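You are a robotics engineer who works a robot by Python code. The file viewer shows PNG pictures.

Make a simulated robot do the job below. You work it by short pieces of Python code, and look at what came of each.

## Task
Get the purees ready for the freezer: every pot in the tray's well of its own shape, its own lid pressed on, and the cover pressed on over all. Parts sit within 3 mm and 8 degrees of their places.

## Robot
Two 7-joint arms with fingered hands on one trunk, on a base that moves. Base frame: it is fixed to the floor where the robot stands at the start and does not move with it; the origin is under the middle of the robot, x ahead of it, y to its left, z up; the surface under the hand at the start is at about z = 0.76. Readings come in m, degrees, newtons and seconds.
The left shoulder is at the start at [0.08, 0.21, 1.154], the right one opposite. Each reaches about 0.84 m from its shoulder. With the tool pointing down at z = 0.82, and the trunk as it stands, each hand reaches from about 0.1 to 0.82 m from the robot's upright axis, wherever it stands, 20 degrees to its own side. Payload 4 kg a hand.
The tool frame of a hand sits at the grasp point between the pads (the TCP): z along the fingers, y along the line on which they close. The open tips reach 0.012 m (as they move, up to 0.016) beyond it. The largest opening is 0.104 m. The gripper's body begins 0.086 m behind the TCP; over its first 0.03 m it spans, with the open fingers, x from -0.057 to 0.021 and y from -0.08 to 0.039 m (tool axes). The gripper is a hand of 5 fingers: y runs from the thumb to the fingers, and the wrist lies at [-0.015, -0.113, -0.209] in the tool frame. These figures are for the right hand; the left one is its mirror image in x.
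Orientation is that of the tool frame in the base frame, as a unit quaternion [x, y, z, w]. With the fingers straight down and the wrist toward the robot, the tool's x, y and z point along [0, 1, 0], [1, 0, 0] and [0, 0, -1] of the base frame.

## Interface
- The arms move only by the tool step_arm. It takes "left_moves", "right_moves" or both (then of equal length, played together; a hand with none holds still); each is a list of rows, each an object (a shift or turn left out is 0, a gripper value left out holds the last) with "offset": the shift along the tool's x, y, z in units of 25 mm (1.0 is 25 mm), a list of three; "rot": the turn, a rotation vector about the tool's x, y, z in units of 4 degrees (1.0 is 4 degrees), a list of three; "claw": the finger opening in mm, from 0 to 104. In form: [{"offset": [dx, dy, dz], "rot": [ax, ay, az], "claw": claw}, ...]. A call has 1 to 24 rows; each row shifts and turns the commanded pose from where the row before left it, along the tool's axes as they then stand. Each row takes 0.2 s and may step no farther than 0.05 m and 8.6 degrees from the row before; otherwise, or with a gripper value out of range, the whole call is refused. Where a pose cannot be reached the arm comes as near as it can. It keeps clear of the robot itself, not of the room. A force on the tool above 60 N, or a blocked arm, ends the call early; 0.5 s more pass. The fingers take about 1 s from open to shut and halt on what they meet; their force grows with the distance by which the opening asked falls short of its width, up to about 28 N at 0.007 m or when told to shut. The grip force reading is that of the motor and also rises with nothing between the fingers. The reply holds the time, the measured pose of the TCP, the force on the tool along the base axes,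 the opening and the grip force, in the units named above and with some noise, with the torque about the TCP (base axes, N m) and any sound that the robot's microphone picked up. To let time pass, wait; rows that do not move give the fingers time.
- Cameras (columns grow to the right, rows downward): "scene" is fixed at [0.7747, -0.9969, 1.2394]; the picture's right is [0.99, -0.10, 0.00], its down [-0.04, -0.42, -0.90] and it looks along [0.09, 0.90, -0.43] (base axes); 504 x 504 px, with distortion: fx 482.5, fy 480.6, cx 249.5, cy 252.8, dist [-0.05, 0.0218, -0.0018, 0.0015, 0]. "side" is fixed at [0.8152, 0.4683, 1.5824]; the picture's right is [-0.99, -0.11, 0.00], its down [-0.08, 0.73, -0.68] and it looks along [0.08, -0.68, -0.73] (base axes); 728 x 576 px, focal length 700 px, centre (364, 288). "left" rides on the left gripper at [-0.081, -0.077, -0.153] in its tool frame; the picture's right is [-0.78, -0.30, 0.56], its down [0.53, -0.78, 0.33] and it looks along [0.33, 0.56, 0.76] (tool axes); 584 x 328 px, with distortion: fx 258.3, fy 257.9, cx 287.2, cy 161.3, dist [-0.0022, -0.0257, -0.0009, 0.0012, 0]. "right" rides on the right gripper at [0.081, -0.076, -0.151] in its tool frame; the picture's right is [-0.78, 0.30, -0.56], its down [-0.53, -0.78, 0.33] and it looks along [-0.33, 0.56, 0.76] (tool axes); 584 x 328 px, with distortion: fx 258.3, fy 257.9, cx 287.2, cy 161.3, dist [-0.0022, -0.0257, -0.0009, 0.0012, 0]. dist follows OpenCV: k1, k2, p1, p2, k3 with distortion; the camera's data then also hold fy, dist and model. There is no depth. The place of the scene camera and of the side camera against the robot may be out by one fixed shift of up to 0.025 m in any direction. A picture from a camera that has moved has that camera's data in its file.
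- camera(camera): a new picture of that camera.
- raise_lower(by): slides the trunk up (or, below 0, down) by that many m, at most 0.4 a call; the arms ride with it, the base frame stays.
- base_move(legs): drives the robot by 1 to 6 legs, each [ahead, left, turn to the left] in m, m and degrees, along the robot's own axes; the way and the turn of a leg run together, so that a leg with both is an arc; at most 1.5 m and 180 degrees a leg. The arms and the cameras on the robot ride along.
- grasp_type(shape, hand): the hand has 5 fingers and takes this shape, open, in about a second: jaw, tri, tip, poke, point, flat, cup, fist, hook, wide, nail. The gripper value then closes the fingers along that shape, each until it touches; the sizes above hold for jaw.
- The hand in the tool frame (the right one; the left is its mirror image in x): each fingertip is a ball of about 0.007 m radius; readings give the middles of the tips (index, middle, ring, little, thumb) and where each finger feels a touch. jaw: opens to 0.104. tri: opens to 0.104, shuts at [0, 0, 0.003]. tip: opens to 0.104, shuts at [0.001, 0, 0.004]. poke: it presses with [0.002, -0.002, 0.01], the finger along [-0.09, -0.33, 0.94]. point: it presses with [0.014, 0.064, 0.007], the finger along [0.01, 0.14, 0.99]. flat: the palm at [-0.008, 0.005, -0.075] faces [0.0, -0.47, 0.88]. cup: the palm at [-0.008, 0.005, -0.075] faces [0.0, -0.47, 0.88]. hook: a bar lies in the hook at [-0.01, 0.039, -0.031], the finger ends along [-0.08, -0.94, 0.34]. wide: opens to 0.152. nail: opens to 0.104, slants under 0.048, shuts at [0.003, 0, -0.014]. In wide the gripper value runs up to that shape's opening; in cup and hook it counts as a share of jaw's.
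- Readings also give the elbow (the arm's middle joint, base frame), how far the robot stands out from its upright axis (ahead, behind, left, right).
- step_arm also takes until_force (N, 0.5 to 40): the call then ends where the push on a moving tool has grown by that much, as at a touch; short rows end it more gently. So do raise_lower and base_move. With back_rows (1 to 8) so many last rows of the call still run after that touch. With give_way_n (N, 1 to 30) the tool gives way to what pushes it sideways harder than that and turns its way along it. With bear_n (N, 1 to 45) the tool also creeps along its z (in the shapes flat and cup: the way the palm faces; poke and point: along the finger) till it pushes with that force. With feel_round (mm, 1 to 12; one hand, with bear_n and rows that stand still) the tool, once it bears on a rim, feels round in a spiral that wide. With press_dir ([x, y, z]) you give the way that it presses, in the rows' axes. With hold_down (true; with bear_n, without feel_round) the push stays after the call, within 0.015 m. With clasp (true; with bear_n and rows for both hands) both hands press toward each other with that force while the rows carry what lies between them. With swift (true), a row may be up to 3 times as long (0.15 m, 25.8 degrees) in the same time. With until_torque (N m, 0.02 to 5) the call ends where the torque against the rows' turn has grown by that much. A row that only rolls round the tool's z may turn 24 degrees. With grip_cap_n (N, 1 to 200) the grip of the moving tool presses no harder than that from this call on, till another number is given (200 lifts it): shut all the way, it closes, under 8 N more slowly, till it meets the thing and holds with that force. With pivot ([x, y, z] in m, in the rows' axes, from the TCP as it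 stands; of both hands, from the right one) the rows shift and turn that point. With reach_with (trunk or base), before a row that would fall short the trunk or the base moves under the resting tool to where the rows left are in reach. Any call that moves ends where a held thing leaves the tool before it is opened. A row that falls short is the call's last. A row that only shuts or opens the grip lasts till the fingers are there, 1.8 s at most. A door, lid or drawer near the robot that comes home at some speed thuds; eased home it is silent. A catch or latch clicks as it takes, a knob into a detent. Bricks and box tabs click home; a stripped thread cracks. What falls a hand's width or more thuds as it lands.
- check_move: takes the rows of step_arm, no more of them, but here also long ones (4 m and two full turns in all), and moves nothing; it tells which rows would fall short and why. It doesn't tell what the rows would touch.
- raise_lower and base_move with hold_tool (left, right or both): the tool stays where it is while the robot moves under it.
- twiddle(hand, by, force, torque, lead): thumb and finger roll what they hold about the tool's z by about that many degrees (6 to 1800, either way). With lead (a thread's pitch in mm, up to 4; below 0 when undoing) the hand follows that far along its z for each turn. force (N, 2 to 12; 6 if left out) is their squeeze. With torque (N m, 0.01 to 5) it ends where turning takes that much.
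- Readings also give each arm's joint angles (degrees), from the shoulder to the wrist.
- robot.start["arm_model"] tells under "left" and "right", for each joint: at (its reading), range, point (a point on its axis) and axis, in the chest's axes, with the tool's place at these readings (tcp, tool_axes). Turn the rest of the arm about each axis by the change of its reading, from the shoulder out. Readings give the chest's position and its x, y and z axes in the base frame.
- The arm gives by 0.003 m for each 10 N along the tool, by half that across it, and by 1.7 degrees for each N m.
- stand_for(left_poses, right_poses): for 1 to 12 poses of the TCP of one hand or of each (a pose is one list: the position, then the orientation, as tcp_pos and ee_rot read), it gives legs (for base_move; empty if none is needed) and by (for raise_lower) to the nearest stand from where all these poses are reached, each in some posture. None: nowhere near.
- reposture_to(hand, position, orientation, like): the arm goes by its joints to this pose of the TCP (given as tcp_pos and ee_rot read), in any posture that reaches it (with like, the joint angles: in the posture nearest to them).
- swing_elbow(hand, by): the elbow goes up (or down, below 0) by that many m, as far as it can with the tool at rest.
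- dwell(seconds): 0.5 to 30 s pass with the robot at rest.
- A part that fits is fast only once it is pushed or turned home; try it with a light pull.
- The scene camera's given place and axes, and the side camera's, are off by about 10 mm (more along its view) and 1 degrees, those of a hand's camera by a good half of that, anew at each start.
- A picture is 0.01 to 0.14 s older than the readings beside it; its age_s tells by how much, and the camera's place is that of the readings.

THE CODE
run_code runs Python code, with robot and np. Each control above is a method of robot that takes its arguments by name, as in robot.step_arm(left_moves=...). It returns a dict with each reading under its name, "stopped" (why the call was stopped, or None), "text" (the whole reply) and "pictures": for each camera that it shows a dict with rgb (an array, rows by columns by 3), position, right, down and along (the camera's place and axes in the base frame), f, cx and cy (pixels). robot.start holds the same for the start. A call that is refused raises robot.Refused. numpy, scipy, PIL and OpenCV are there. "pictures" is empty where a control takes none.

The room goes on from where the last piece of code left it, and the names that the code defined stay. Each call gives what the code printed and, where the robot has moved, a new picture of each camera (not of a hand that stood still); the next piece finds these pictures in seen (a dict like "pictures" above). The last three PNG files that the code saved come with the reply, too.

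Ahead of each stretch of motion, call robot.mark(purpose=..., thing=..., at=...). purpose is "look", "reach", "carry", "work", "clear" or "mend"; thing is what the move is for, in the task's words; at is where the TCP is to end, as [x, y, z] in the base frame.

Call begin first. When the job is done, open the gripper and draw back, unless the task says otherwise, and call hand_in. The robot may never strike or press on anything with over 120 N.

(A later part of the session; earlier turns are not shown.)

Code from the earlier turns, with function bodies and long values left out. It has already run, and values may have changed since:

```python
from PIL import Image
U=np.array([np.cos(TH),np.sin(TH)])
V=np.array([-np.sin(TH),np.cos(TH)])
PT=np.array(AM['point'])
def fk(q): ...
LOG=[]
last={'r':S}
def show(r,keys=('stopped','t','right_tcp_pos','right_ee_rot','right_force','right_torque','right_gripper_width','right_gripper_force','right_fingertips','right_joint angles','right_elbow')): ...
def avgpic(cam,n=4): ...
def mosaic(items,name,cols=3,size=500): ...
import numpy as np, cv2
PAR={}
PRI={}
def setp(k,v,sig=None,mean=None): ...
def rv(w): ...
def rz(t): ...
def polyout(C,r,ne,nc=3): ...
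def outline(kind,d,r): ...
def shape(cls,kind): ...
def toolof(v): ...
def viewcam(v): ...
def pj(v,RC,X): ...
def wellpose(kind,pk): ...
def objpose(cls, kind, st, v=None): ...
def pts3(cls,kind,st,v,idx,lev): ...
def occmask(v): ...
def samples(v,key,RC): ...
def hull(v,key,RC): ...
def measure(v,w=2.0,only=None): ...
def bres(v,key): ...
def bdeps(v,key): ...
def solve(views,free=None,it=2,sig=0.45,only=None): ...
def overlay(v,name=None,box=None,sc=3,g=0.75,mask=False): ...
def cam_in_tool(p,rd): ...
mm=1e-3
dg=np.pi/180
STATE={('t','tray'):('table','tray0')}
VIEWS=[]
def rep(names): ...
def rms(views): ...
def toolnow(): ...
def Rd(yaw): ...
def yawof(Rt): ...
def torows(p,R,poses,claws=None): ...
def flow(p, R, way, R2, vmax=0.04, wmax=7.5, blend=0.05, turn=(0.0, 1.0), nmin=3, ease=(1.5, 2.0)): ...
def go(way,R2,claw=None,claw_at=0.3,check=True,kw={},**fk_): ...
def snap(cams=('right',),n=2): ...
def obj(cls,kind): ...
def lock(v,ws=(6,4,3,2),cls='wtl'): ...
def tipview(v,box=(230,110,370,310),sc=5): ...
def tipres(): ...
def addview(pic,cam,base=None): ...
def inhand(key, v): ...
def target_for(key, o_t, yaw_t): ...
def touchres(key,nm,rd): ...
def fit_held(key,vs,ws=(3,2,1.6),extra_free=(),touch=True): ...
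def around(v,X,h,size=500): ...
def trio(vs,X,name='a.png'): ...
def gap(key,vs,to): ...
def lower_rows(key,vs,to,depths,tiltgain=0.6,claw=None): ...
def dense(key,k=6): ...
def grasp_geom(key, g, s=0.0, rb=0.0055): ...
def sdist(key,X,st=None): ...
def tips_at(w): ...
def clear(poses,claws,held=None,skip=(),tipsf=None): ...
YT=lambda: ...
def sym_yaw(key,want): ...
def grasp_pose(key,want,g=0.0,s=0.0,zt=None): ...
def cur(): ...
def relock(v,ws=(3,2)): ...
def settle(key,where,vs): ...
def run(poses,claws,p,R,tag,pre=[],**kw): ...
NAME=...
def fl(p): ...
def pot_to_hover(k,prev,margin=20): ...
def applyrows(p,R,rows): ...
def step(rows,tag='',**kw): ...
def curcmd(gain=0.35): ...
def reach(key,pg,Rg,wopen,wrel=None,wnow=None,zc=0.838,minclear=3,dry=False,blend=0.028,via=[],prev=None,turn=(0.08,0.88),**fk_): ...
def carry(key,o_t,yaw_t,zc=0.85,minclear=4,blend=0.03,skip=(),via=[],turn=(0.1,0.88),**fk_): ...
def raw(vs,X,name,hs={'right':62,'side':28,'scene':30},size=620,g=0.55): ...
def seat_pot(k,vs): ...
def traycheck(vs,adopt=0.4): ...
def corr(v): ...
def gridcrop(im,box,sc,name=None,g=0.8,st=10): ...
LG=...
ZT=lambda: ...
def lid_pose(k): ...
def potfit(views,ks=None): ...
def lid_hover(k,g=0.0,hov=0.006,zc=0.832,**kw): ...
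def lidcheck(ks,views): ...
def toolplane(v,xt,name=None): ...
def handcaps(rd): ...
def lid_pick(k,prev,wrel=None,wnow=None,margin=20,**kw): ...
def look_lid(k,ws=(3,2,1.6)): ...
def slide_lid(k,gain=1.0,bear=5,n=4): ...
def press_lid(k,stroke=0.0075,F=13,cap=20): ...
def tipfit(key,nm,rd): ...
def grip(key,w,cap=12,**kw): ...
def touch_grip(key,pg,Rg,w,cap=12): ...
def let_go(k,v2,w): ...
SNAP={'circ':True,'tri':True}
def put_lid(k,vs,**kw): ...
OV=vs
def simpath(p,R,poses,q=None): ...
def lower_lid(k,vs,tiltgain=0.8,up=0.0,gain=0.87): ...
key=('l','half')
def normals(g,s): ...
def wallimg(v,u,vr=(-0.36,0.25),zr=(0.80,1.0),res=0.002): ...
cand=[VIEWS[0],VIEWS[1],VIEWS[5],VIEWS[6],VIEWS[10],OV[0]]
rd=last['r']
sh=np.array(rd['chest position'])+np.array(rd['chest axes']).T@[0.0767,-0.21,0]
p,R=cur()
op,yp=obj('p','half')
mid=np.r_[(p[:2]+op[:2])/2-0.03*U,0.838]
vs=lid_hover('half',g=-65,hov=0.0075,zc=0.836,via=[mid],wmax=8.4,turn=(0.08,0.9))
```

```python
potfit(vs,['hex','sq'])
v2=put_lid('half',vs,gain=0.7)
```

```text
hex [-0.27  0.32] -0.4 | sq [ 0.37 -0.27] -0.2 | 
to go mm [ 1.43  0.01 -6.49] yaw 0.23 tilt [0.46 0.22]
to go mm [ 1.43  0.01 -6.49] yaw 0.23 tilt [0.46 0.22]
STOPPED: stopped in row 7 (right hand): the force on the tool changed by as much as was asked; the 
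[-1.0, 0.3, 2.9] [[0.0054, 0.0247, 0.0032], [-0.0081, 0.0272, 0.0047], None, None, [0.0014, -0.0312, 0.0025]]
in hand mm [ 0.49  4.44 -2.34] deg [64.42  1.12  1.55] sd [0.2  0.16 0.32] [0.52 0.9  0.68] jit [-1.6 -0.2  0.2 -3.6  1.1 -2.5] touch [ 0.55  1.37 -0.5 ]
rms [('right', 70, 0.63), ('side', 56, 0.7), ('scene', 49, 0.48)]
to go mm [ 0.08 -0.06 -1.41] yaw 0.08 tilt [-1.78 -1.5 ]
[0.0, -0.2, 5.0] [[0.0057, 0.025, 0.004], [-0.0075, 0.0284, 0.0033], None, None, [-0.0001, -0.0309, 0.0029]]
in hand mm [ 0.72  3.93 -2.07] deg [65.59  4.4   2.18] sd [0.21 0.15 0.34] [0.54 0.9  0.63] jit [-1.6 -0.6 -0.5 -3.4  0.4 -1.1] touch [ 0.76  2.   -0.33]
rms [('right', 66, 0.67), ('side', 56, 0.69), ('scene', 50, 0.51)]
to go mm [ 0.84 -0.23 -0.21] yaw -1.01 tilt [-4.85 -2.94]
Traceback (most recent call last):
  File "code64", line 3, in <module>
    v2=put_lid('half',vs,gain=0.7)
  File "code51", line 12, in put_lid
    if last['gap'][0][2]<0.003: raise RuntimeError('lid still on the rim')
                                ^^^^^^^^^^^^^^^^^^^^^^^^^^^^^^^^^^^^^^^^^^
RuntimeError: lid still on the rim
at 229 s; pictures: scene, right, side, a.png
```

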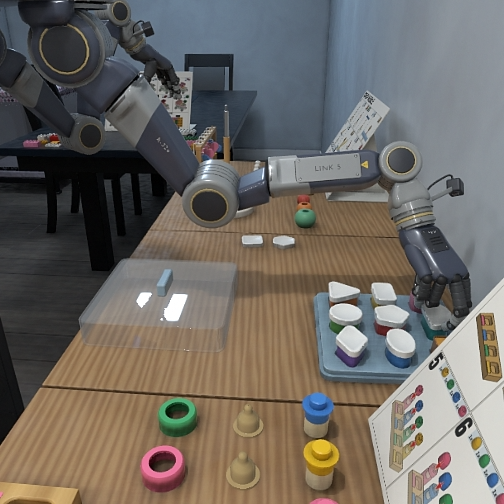

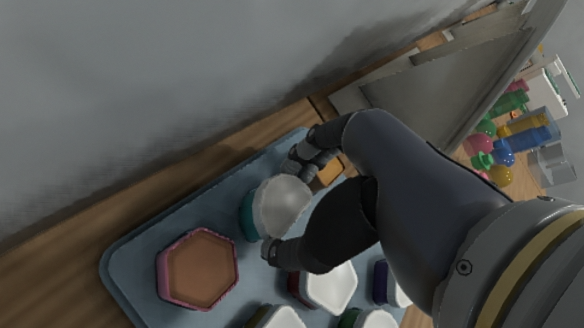

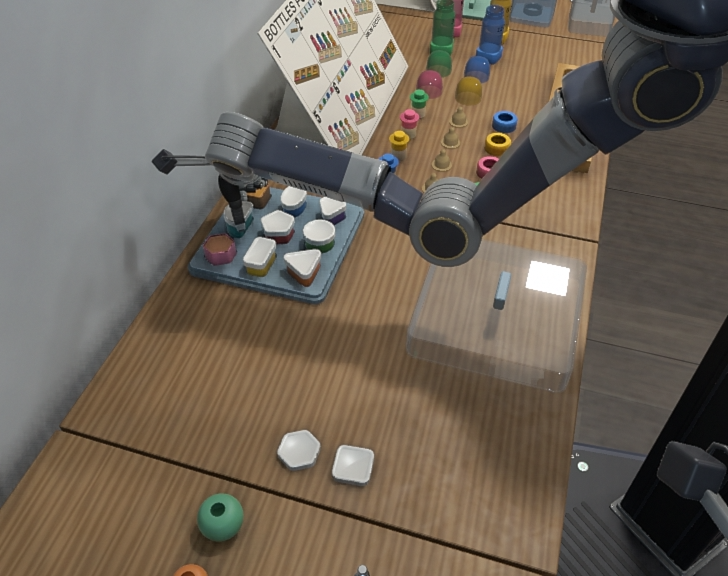

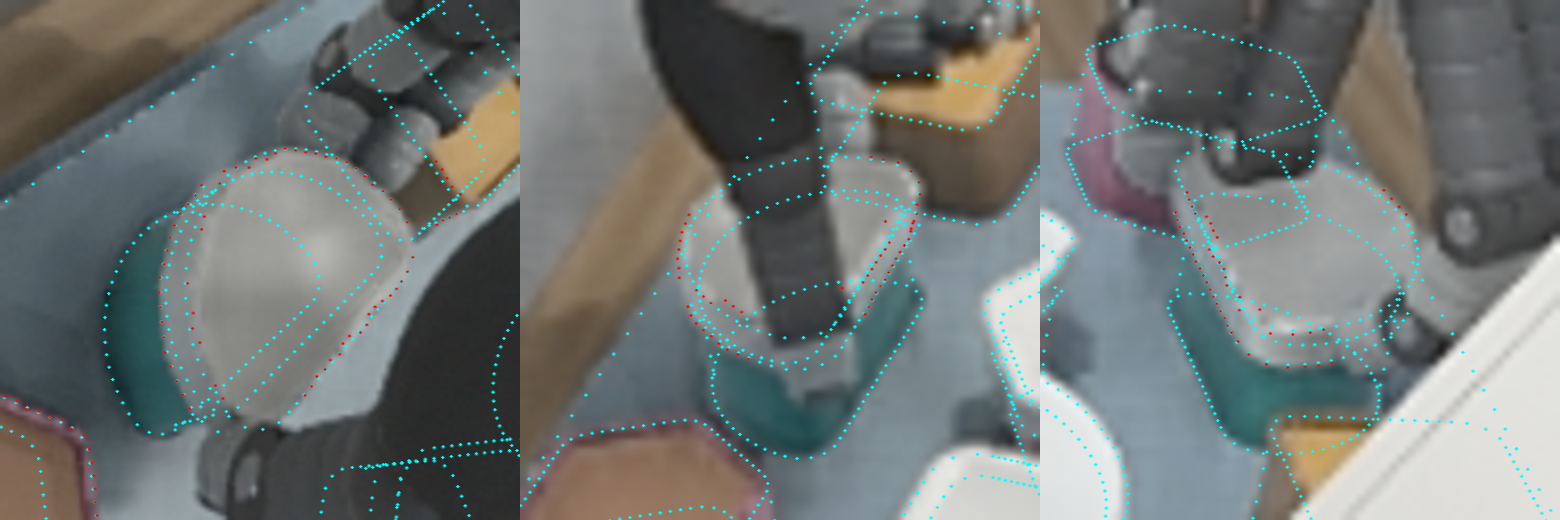

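```python
key=('l','half'); nm=STATE[key][1]; PRI[nm]=(PAR[nm].copy(),np.array([2*mm,2*mm,4*dg,1.5*mm,4*dg,4*dg]))
p,R=cur(); poses=[(p+np.array([0.0014,0.0007,0])*f_,R) for f_ in (0.35,0.7,1)]
r=step(torows(p,R,poses)+[{}]*4,'slide',bear_n=4); print(r['right_force'],r.get('right_touch')); v2=look_lid('half',(4,3,2,1.6))
```

```text
[-0.6, -0.6, 4.2] [[0.0061, 0.0251, 0.0045], [-0.0066, 0.0277, 0.0037], None, None, [-0.0002, -0.0309, 0.0035]]
in hand mm [ 0.4   4.01 -1.76] deg [64.88  4.29  1.4 ] sd [0.21 0.15 0.31] [0.56 0.85 0.66] jit [-1.1 -0.8 -0.3 -3.8  0.7 -2.2] touch [ 1.35  1.76 -0.33]
rms [('right', 69, 0.71), ('side', 56, 0.58), ('scene', 54, 0.45)]
to go mm [-0.39 -0.73 -0.78] yaw -0.27 tilt [-4.82 -2.3 ]
at 230 s; pictures: scene, side, a.png
```

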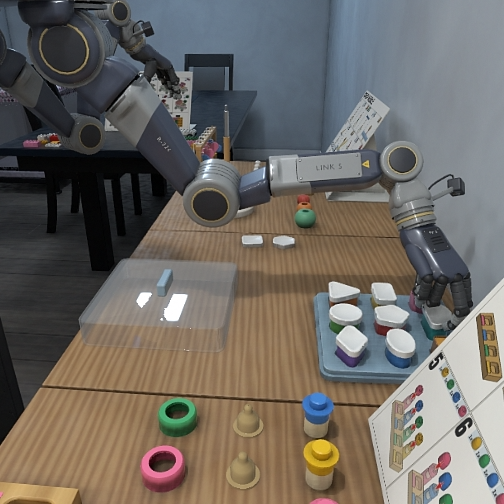

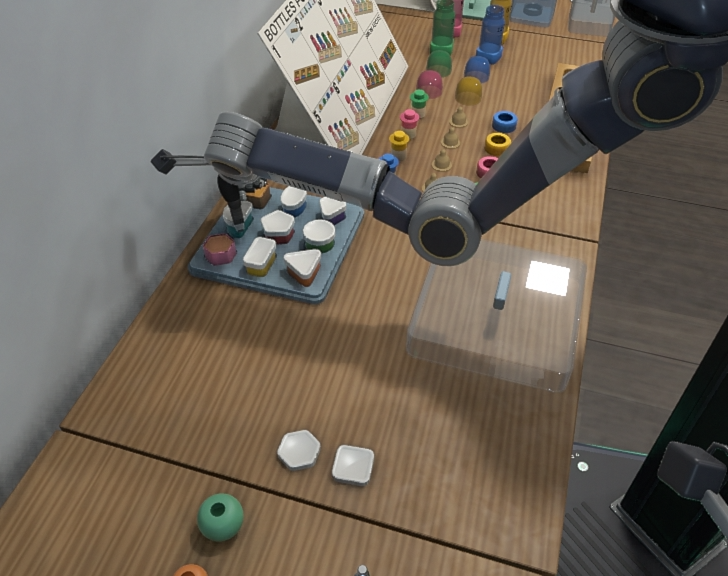

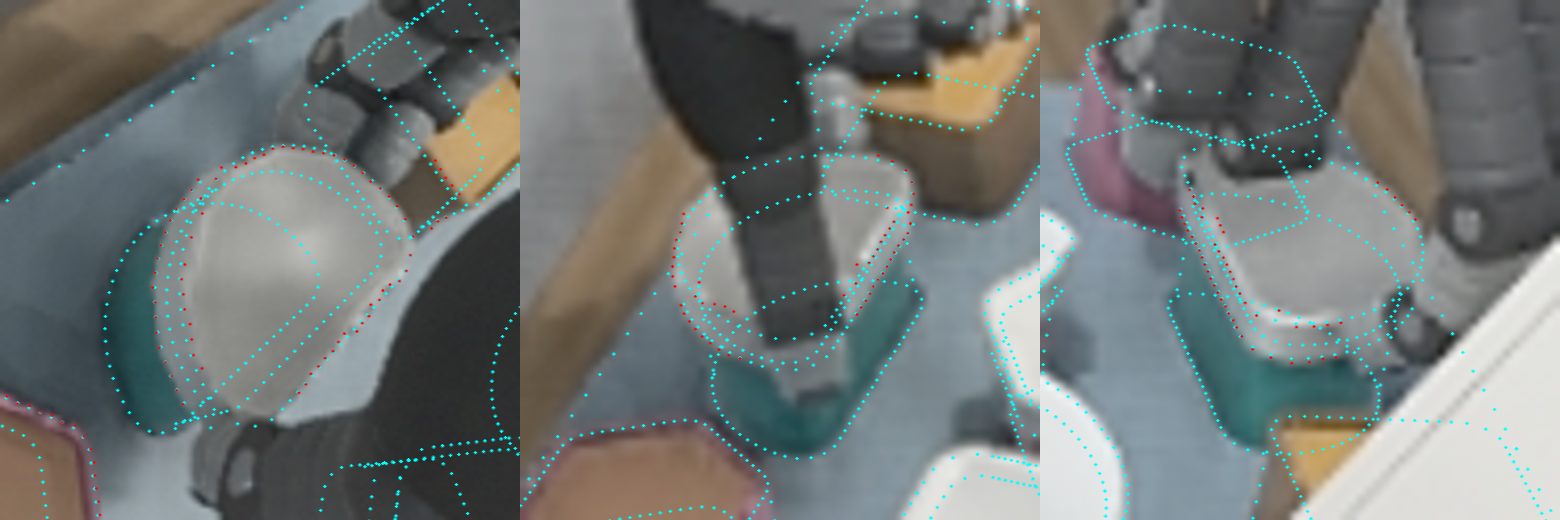

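```python
v2=snap(('right','side','scene'),6); relock(v2[0]); fit_held(key,v2,(3,2,1.6),touch=False); last['gap']=gap(key,v2,('p','half'))
X=obj('p','half')[0]-[0,0,0.004]; hs={'right':55,'side':24,'scene':26}
raw(v2,X,'a.png',hs,620,0.6); raw(vs,X,'b.png',hs,620,0.6)
Image.fromarray(np.hstack([around(x_,X,hs[x_['cam']],620) for x_ in v2])).save('c.png')
```

```text
in hand mm [ 0.36  4.01 -1.7 ] deg [64.74  4.22  1.46] sd [0.21 0.15 0.31] [0.55 0.86 0.66] jit [-1.1 -0.8 -0.3 -3.8  0.8 -2.2] touch [ 1.41  1.82 -0.33]
rms [('right', 70, 0.73), ('side', 55, 0.57), ('scene', 54, 0.46)]
to go mm [-0.34 -0.77 -0.82] yaw -0.13 tilt [-4.75 -2.33]
at 230 s; pictures: a.png, b.png, c.png
```

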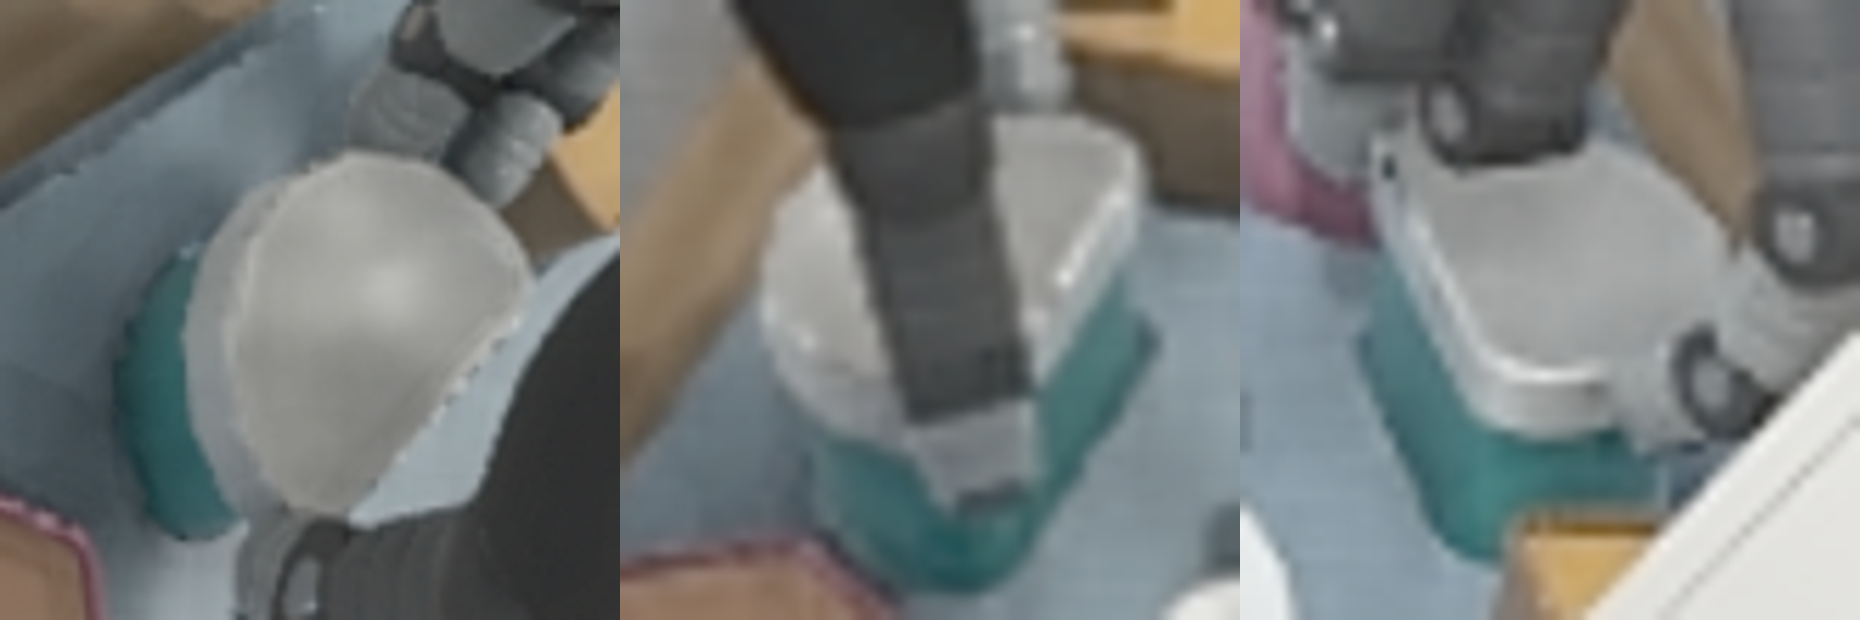

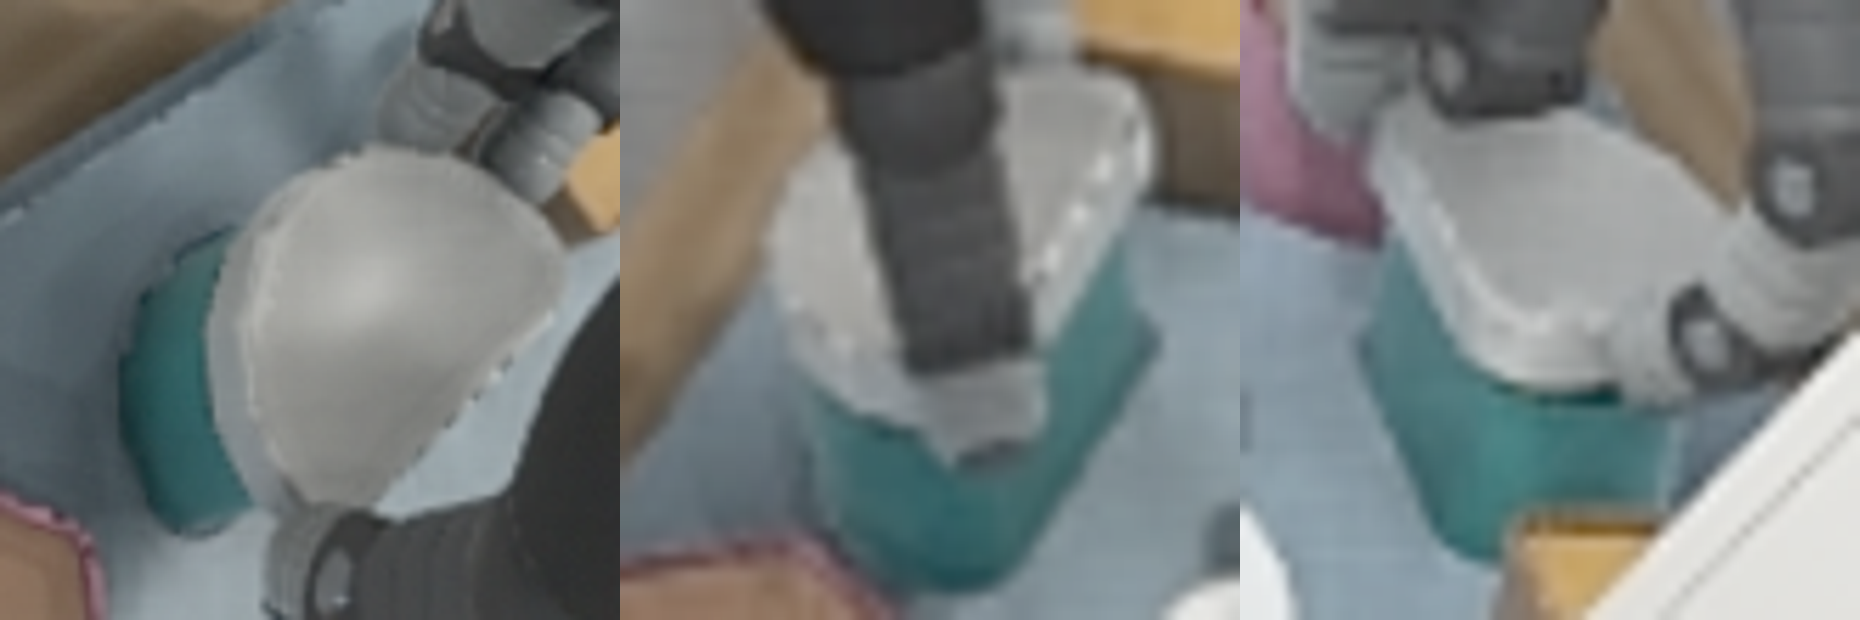

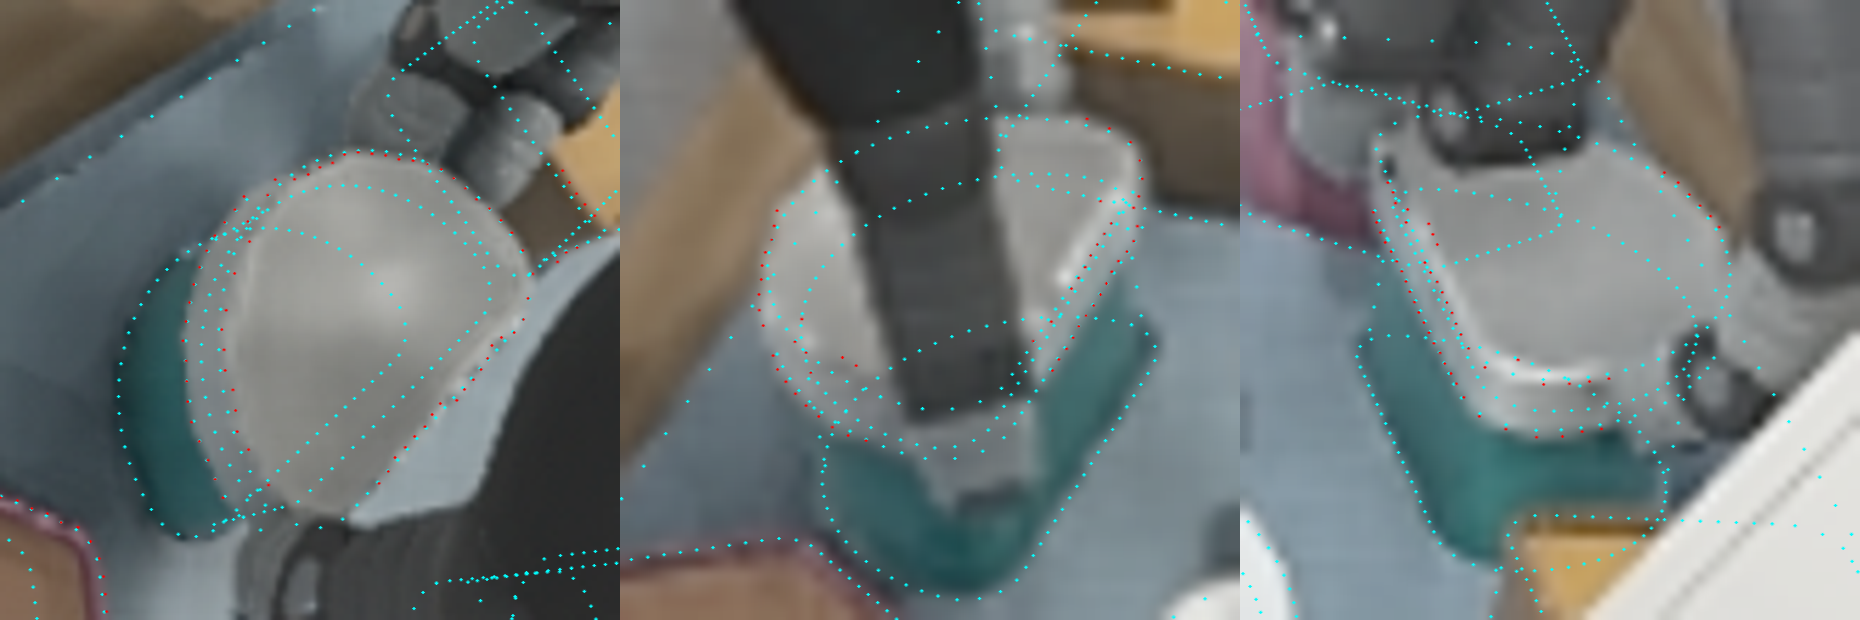

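```python
op,yp=obj('p','half')
for tag,rd in LOG[-5:]:
    F=np.array(rd['right_force']); T=np.array(rd['right_torque']); rr=np.array([-T[1],T[0]])/max(F[2],0.5)+np.array(rd['right_tcp_pos'][:2])-op[:2]
    print(tag,F,rd.get('right_mean force'),T,'bearing point a,b mm',(rz(-yp)[:2,:2]@rr*1000).round(0),rd['right_tcp_pos'])
for x_ in (vs,v2):
    R_,o_,h_,_=objpose(*key,STATE[key],x_[0]); print(toolof(x_[0])[1])
```

```text
grip [ 1.2 -0.7  3.9] None [-0.02  0.04 -0.04] bearing point a,b mm [ -3. 183.] [1.177, -0.2045, 0.7721]
carry [-0.6  0.2 -0.5] None [0.01 0.   0.  ] bearing point a,b mm [-9. 18.] [1.134, -0.3911, 0.8189]
lid [-1.   0.3  2.9] None [ 0.05 -0.03  0.01] bearing point a,b mm [ 4. 17.] [1.1358, -0.3918, 0.8128]
slide [ 0.  -0.2  5. ] [0.23, -0.32, 4.26] [ 0.15 -0.01 -0.03] bearing point a,b mm [-6. 29.] [1.1359, -0.3902, 0.812]
slide [-0.6 -0.6  4.2] [-1.3, -0.98, 4.49] [0.1  0.   0.03] bearing point a,b mm [-7. 23.] [1.1364, -0.3901, 0.8119]
[ 1.1336 -0.3912  0.8182]
[ 1.1352 -0.3906  0.8113]
at 230 s; pictures: none, as the robot has not moved
```

```python
p,R=cur(); b=np.r_[rz(yp)[:2,1],0]; a=np.r_[rz(yp)[:2,0],0]
poses=[(p+(0.002*b-0.0004*a)*f_,R) for f_ in (0.25,0.5,0.75,1)]
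r=step(torows(p,R,poses)+[{}]*4,'slide',bear_n=3.5); print(r['right_force'],r['right_torque'],r.get('right_touch')); v2=look_lid('half',(4,3,2,1.6))
```

```text
[0.5, -2.8, 2.1] [-0.03, 0.0, -0.02] [[0.0064, 0.0248, 0.0034], [-0.0072, 0.0271, 0.0046], None, None, [0.0012, -0.0307, 0.0039]]
in hand mm [ 0.12  4.75 -2.24] deg [63.45 -0.24 -0.31] sd [0.2  0.15 0.32] [0.55 0.93 0.72] jit [-2.2 -0.  -1.1 -4.6  1.5 -2.9] touch [ 1.37  1.7  -0.8 ]
rms [('right', 69, 0.54), ('side', 54, 0.39), ('scene', 50, 0.51)]
to go mm [-0.59 -2.09  3.5 ] yaw 1.02 tilt [-0.87  0.95]
at 232 s; pictures: scene, right, side, a.png
```

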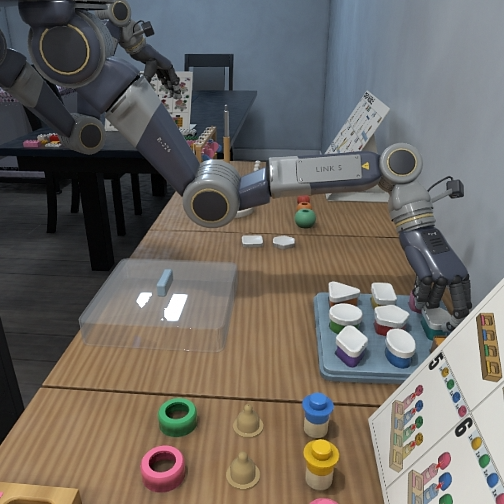

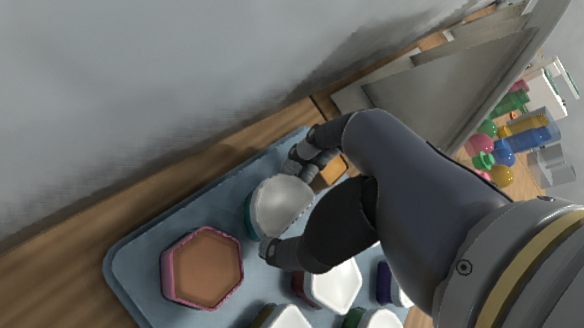

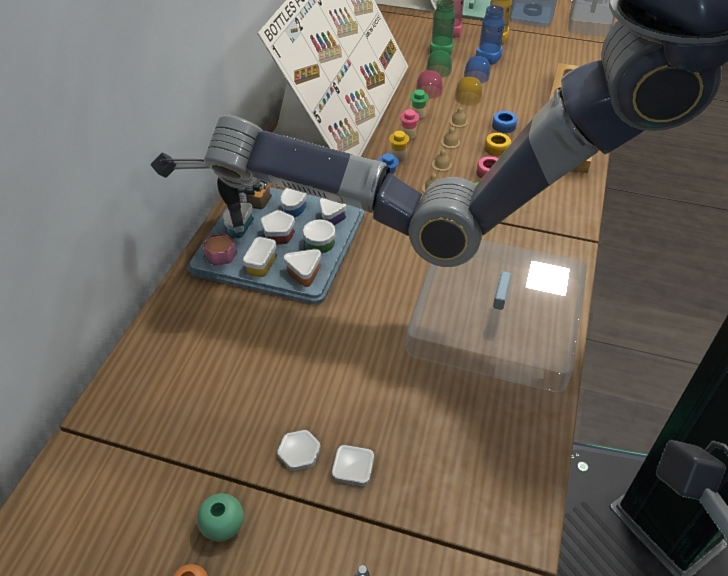

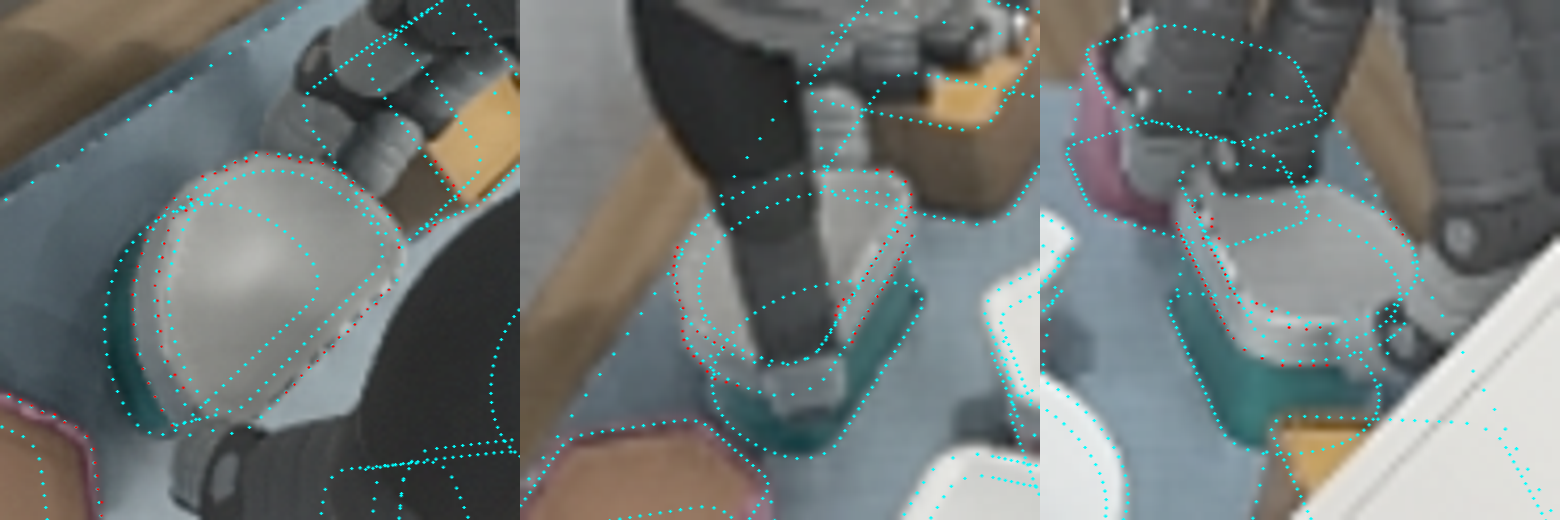

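```python
p,R=cur(); w=last['r']['right_gripper_width']*1000; n=6
poses=[(p+np.array([-0.0003,-0.0015,0])*min(1,i/2)-[0,0,0.0098*i/n],R) for i in range(1,n+1)]
r=step(torows(p,R,poses,[None,w-14]+[None]*(n-2)),'press',until_force=15,grip_cap_n=20); print(r['right_force'],r['right_gripper_width'],r.get('right_touch')); SNAP['half']='snap' in r['text']
v2=look_lid('half',(4,3,2,1.6))
```

```text
[-0.5, -0.1, 11.4] 0.0476 [[0.0067, 0.0244, 0.0041], [-0.0077, 0.0271, 0.0039], None, None, [0.0003, -0.031, 0.0028]]
in hand mm [ 0.68  4.47 -1.22] deg [65.23  0.7   0.11] sd [0.21 0.16 0.31] [0.64 0.94 0.72] jit [-2.  -0.1 -0.1 -4.  -0.1 -2.8] touch [ 0.46  0.87 -0.13]
rms [('right', 70, 0.7), ('side', 51, 0.33), ('scene', 50, 0.52)]
to go mm [-1.24 -1.44  4.3 ] yaw -0.79 tilt [-2.21  0.41]
at 234 s; pictures: scene, side, a.png
```

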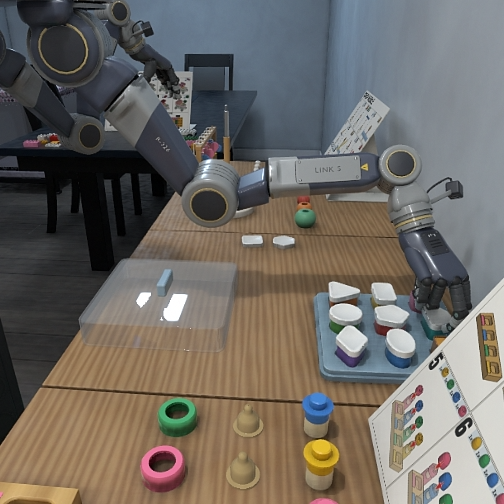

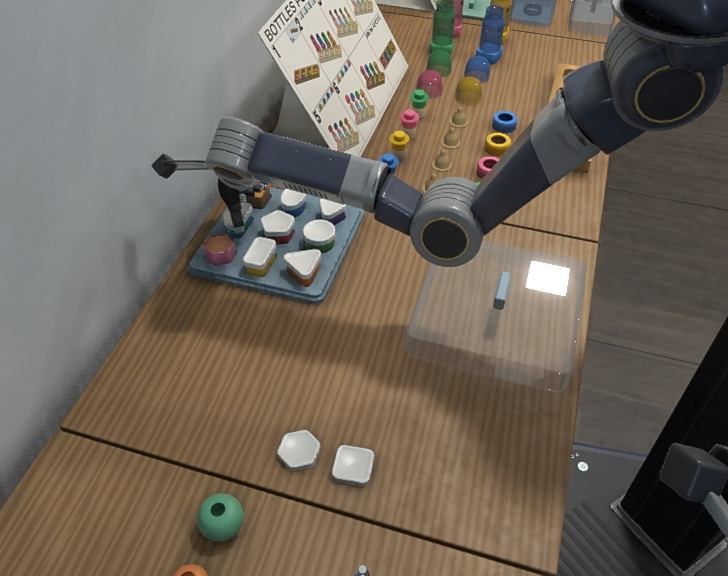

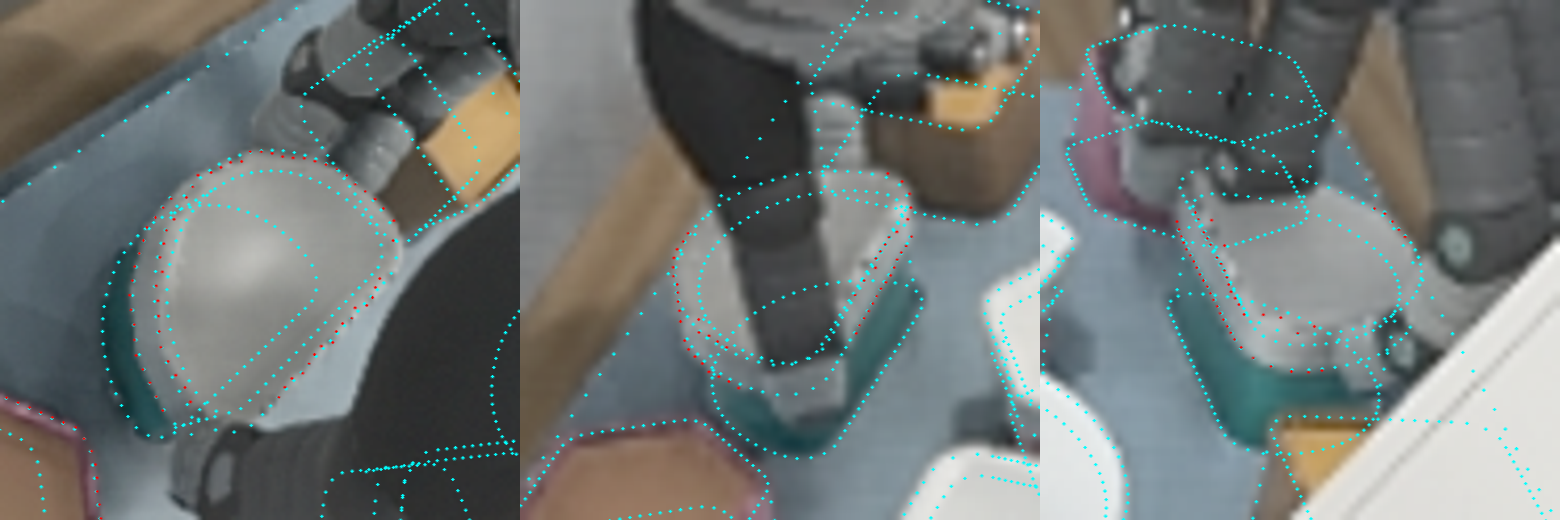

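```python
p,R=cur()
r=step(torows(p,R,[(p-[0,0,0.0012*i],R) for i in range(1,5)]),'press',until_force=6); print(r['right_force'],r['right_gripper_width'],r.get('right_touch')); SNAP['half']='snap' in r['text']
v2=look_lid('half',(4,3,2,1.6))
```

```text
TEXT: ['heard: snap']
[0.3, -1.3, 13.5] 0.0475 [[0.0058, 0.0241, 0.0027], [-0.0086, 0.0266, 0.0031], None, None, [-0.0008, -0.0312, 0.0016]]
in hand mm [0.43 3.5  2.29] deg [64.71 -0.7   0.77] sd [0.22 0.17 0.33] [0.88 0.96 0.7 ] jit [-1.6 -0.2 -0.6 -3.9  1.  -2.6] touch [ 0.6   0.75 -0.07]
rms [('right', 60, 0.62), ('side', 50, 0.54), ('scene', 44, 0.44)]
to go mm [-0.85 -1.45  4.1 ] yaw -0.25 tilt [-0.85  0.36]
at 235 s; pictures: scene, right, side, a.png
```

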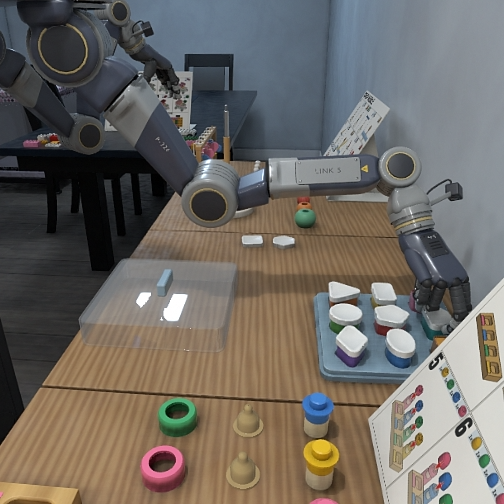

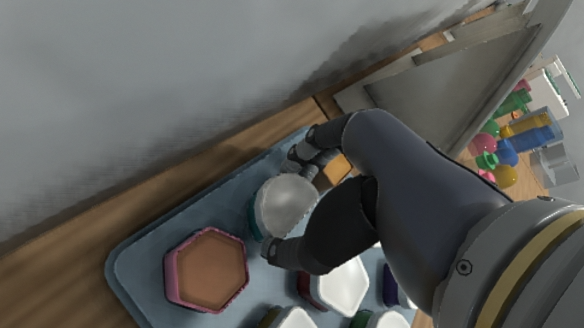

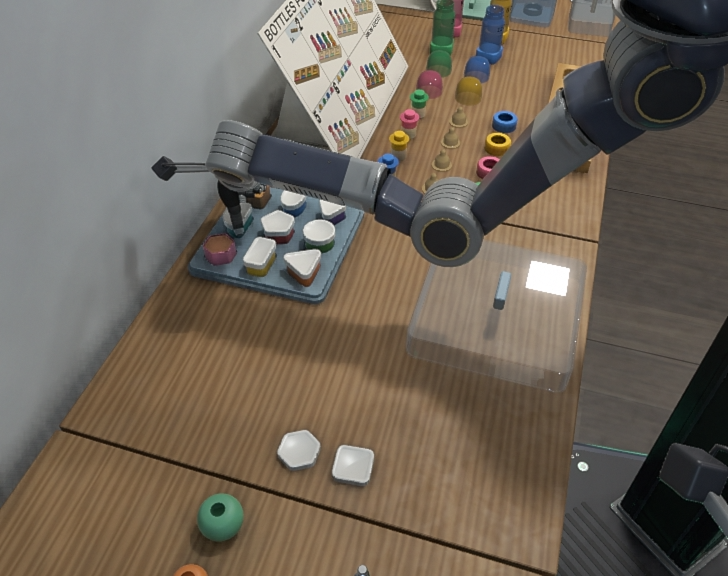

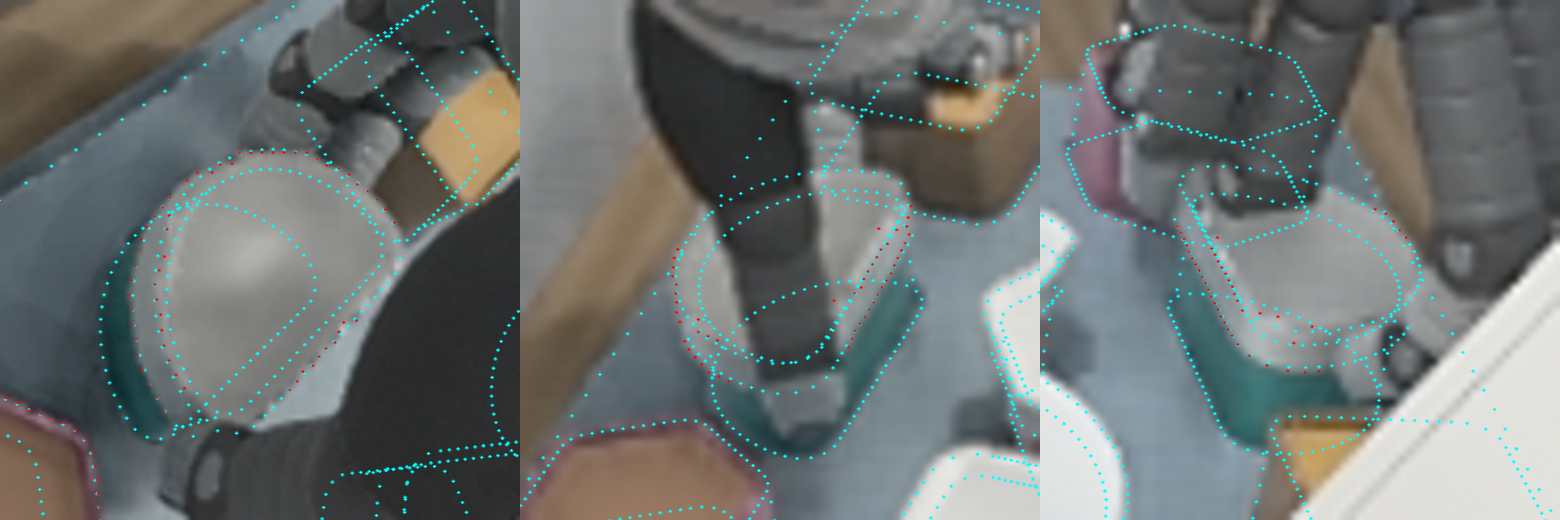

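```python
def let_go(k,v2,w,comp=0.00062):
    key=('l',k); settle(key,'free',v2); p,R=cur(); F=max(0,last['r']['right_force'][2]); up=F*comp
    robot.mark(purpose='clear',thing=NAME[k]+' lid',at=fl(p))
    r=step(torows(p,R,[(p+[0,0,up*0.6],R),(p+[0,0,up],R)])+[{'claw':float(w)}],'release',grip_cap_n=12)
    v=snap(('right',),1)[0]; v['near']=[key]; relock(v); print('let go dz',round((toolof(v)[1][2]-p[2])*1000,1),r['right_force'],r.get('right_touch'))
let_go('half',v2,60,0.0008)
vg=lid_pick('hex',('l','half'),wnow=60,margin=20,minclear=0,wmax=8.3,turn=(0.1,0.9))
vs=lid_hover('hex',hov=0.0075)
```

```text
let go dz 1.5 [0.0, 0.4, 0.3] None
  seen-cmd deg [0.19 0.1  0.02]
clear {'p_sq': 3.7, 'p_half': 3.8, 'l_hex': 9.2, 'p_hex': 11.3}
reach rows 20 t 241.3 elbow [ 0.64  -0.22   0.899] chest z 1.1952 F [-0.4, -0.3, 0.6] joints [18.0, 13.0, -4.0, 91.0, 16.0, -69.0, -24.0]
  landed mm [-0.2  0.   0.4] deg [-0.1   0.   -0.43] reading [ 0.5 -0.5  1.4]
STOPPED: stopped in row 6 (right hand): the force on the tool changed by as much as was asked; the 
touch at [ 1.8 -0.9  0.6] [-0.2, -0.3, 0.2] [None, None, None, None, [0.0042, -0.0466, 0.0107]]
width 0.0458 expected 46.8 force 11.9 touch [[0.0082, 0.0228, 0.0037], [-0.0088, 0.0231, 0.0045], None, None, [0.0006, -0.0328, 0.0068]]
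in hand mm [-3.57 -0.37 -2.87] deg [-60.83  -0.67   0.78] sd [0.38 0.28 0.68] [0.9  0.72 0.78] jit [ 0.1  1.1 -0.5 -1.  -1.2 -0.7] touch [1.16 1.72 4.1 ]
rms [('right', 56, 0.3)]
  seen-cmd deg [-0.35  0.1  -0.06]
clear {'l_half': 14.4, 'l_rect': 16.5, 'p_half': 20.0, 'p_rect': 20.2}
carry rows 15 t 247.3 elbow [ 0.758 -0.235  0.942] chest z 1.1947 F [0.3, 0.3, -0.3] joints [42.0, 36.0, 15.0, 68.0, -3.0, -65.0, -7.0]
  landed mm [ 0.8 -0.5 -5.3] deg [ 0.02 -0.27 -0.21] reading [ 0.9 -0.5 -4.5]
width 0.0429 12.5 [[0.0074, 0.0233, 0.0037], [-0.0084, 0.023, 0.0046], None, None, [-0.0013, -0.0284, 0.0026]]
in hand mm [-3.77 -0.73 -2.32] deg [-61.07   0.73   0.69] sd [0.22 0.17 0.35] [0.9  0.46 0.54] jit [ 0.9 -0.  -0.9 -2.7 -3.7 -4.4] touch [ 1.84  1.84 -0.48]
rms [('right', 54, 0.53), ('side', 63, 0.51), ('scene', 70, 0.27)]
to go mm [-0.79  0.51 -2.74] yaw 0.4 tilt [-0.72 -1.48]
at 247 s; pictures: scene, right, side, b.png, a.png
```

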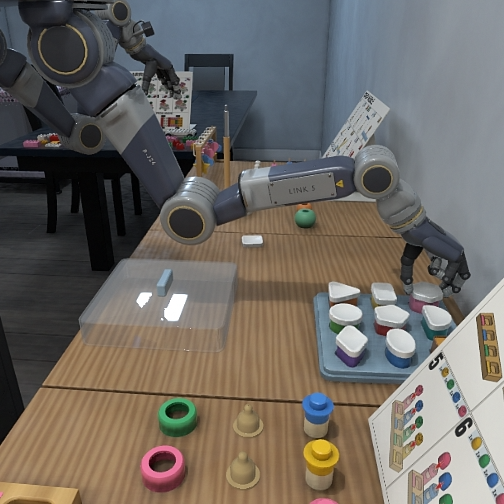

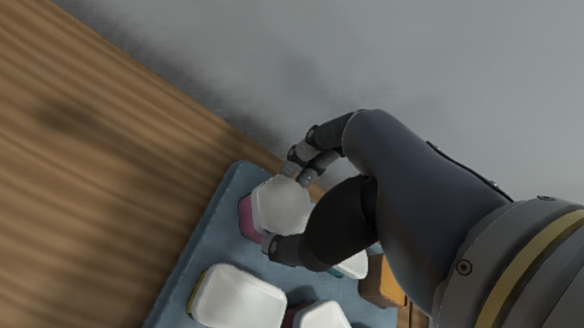

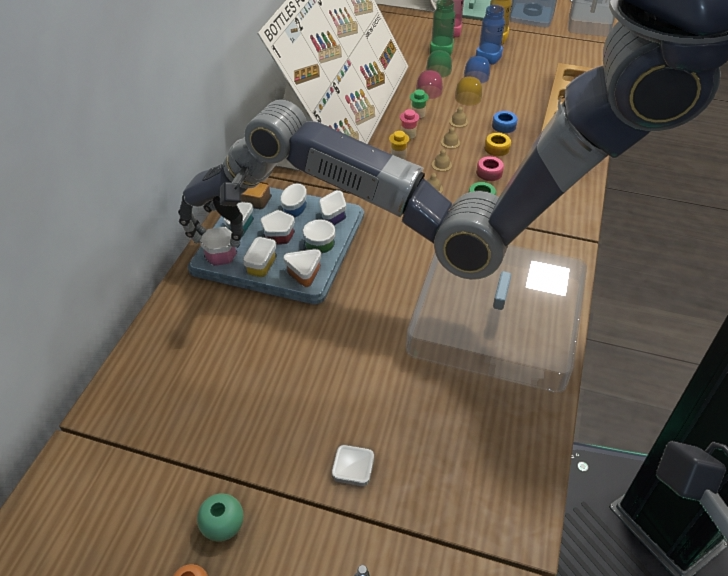

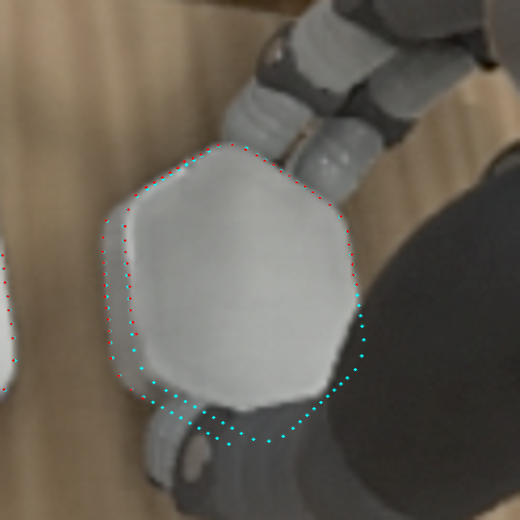

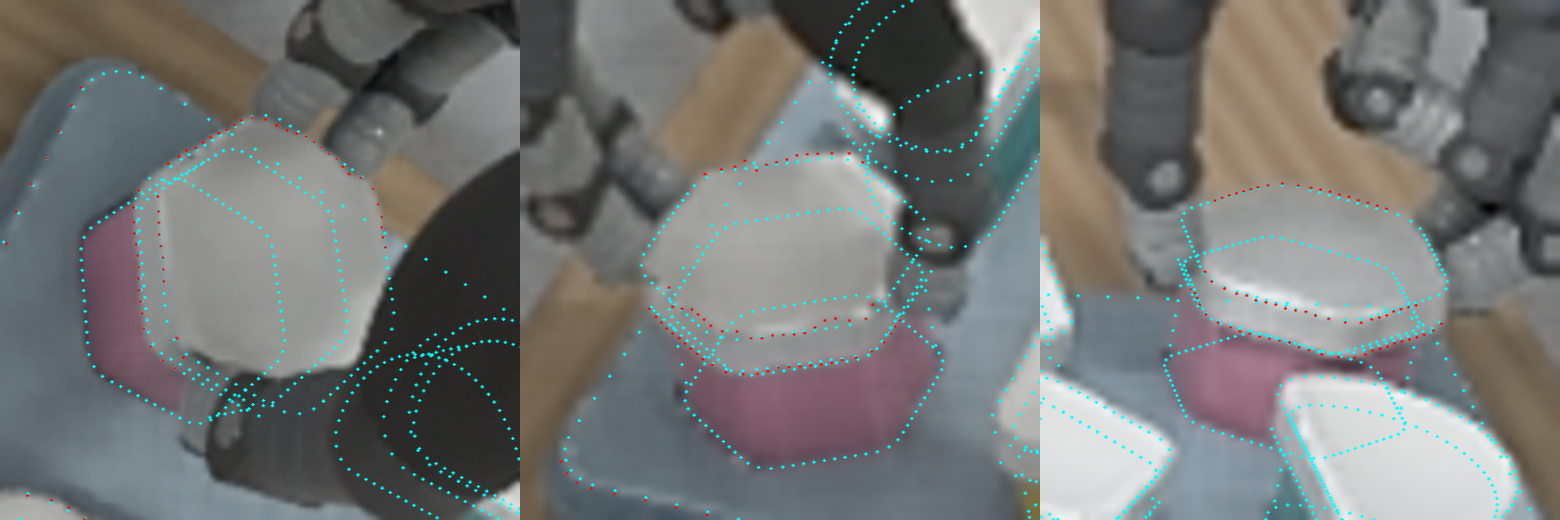

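```python
def put_lid(k,vs,stroke=0.013,**kw):
    v2=lower_lid(k,vs,**kw); robot.mark(purpose='work',thing='press the '+NAME[k]+' lid on',at=fl(cur()[0]-[0,0,0.003]))
    if last['gap'][0][2]<0.003: print(last['r']['right_torque']); raise RuntimeError('lid on the rim')
    F0=max(0,last['r']['right_force'][2]); SNAP[k]=press_lid(k,stroke=stroke-F0*0.0008,F=16-F0,cap=22); print('snap',SNAP[k])
    v2=look_lid(k,(4,3,2,1.6)); assert SNAP[k]; return v2
v2=put_lid('hex',vs,gain=0.7)
```

```text
to go mm [-0.79  0.51 -2.74] yaw 0.4 tilt [-0.72 -1.48]
to go mm [-0.79  0.51 -2.74] yaw 0.4 tilt [-0.72 -1.48]
STOPPED: stopped in row 8 (right hand): the force on the tool changed by as much as was asked; the 
[0.4, 1.0, 1.6] [[0.0078, 0.0231, 0.0036], [-0.0096, 0.0226, 0.0046], None, None, [0.0, -0.0284, 0.003]]
in hand mm [-4.15 -0.7  -1.39] deg [-61.44   1.9    1.57] sd [0.23 0.18 0.36] [0.88 0.47 0.54] jit [-0.1  0.7 -0.7 -0.4 -2.8 -3.7] touch [ 1.99  1.95 -0.88]
rms [('right', 58, 0.51), ('side', 65, 0.59), ('scene', 65, 0.34)]
to go mm [-0.98  0.86 -1.27] yaw 0.74 tilt [ 0.72 -1.93]
[0.01, -0.01, -0.02]
Traceback (most recent call last):
  File "code72", line 7, in <module>
    v2=put_lid('hex',vs,gain=0.7)
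  File "code72", line 4, in put_lid
    if last['gap'][0][2]<0.003: print(last['r']['right_torque']); raise RuntimeError('lid on the rim')
                                                                  ^^^^^^^^^^^^^^^^^^^^^^^^^^^^^^^^^^^^
RuntimeError: lid on the rim
at 249 s; pictures: scene, side, a.png
```

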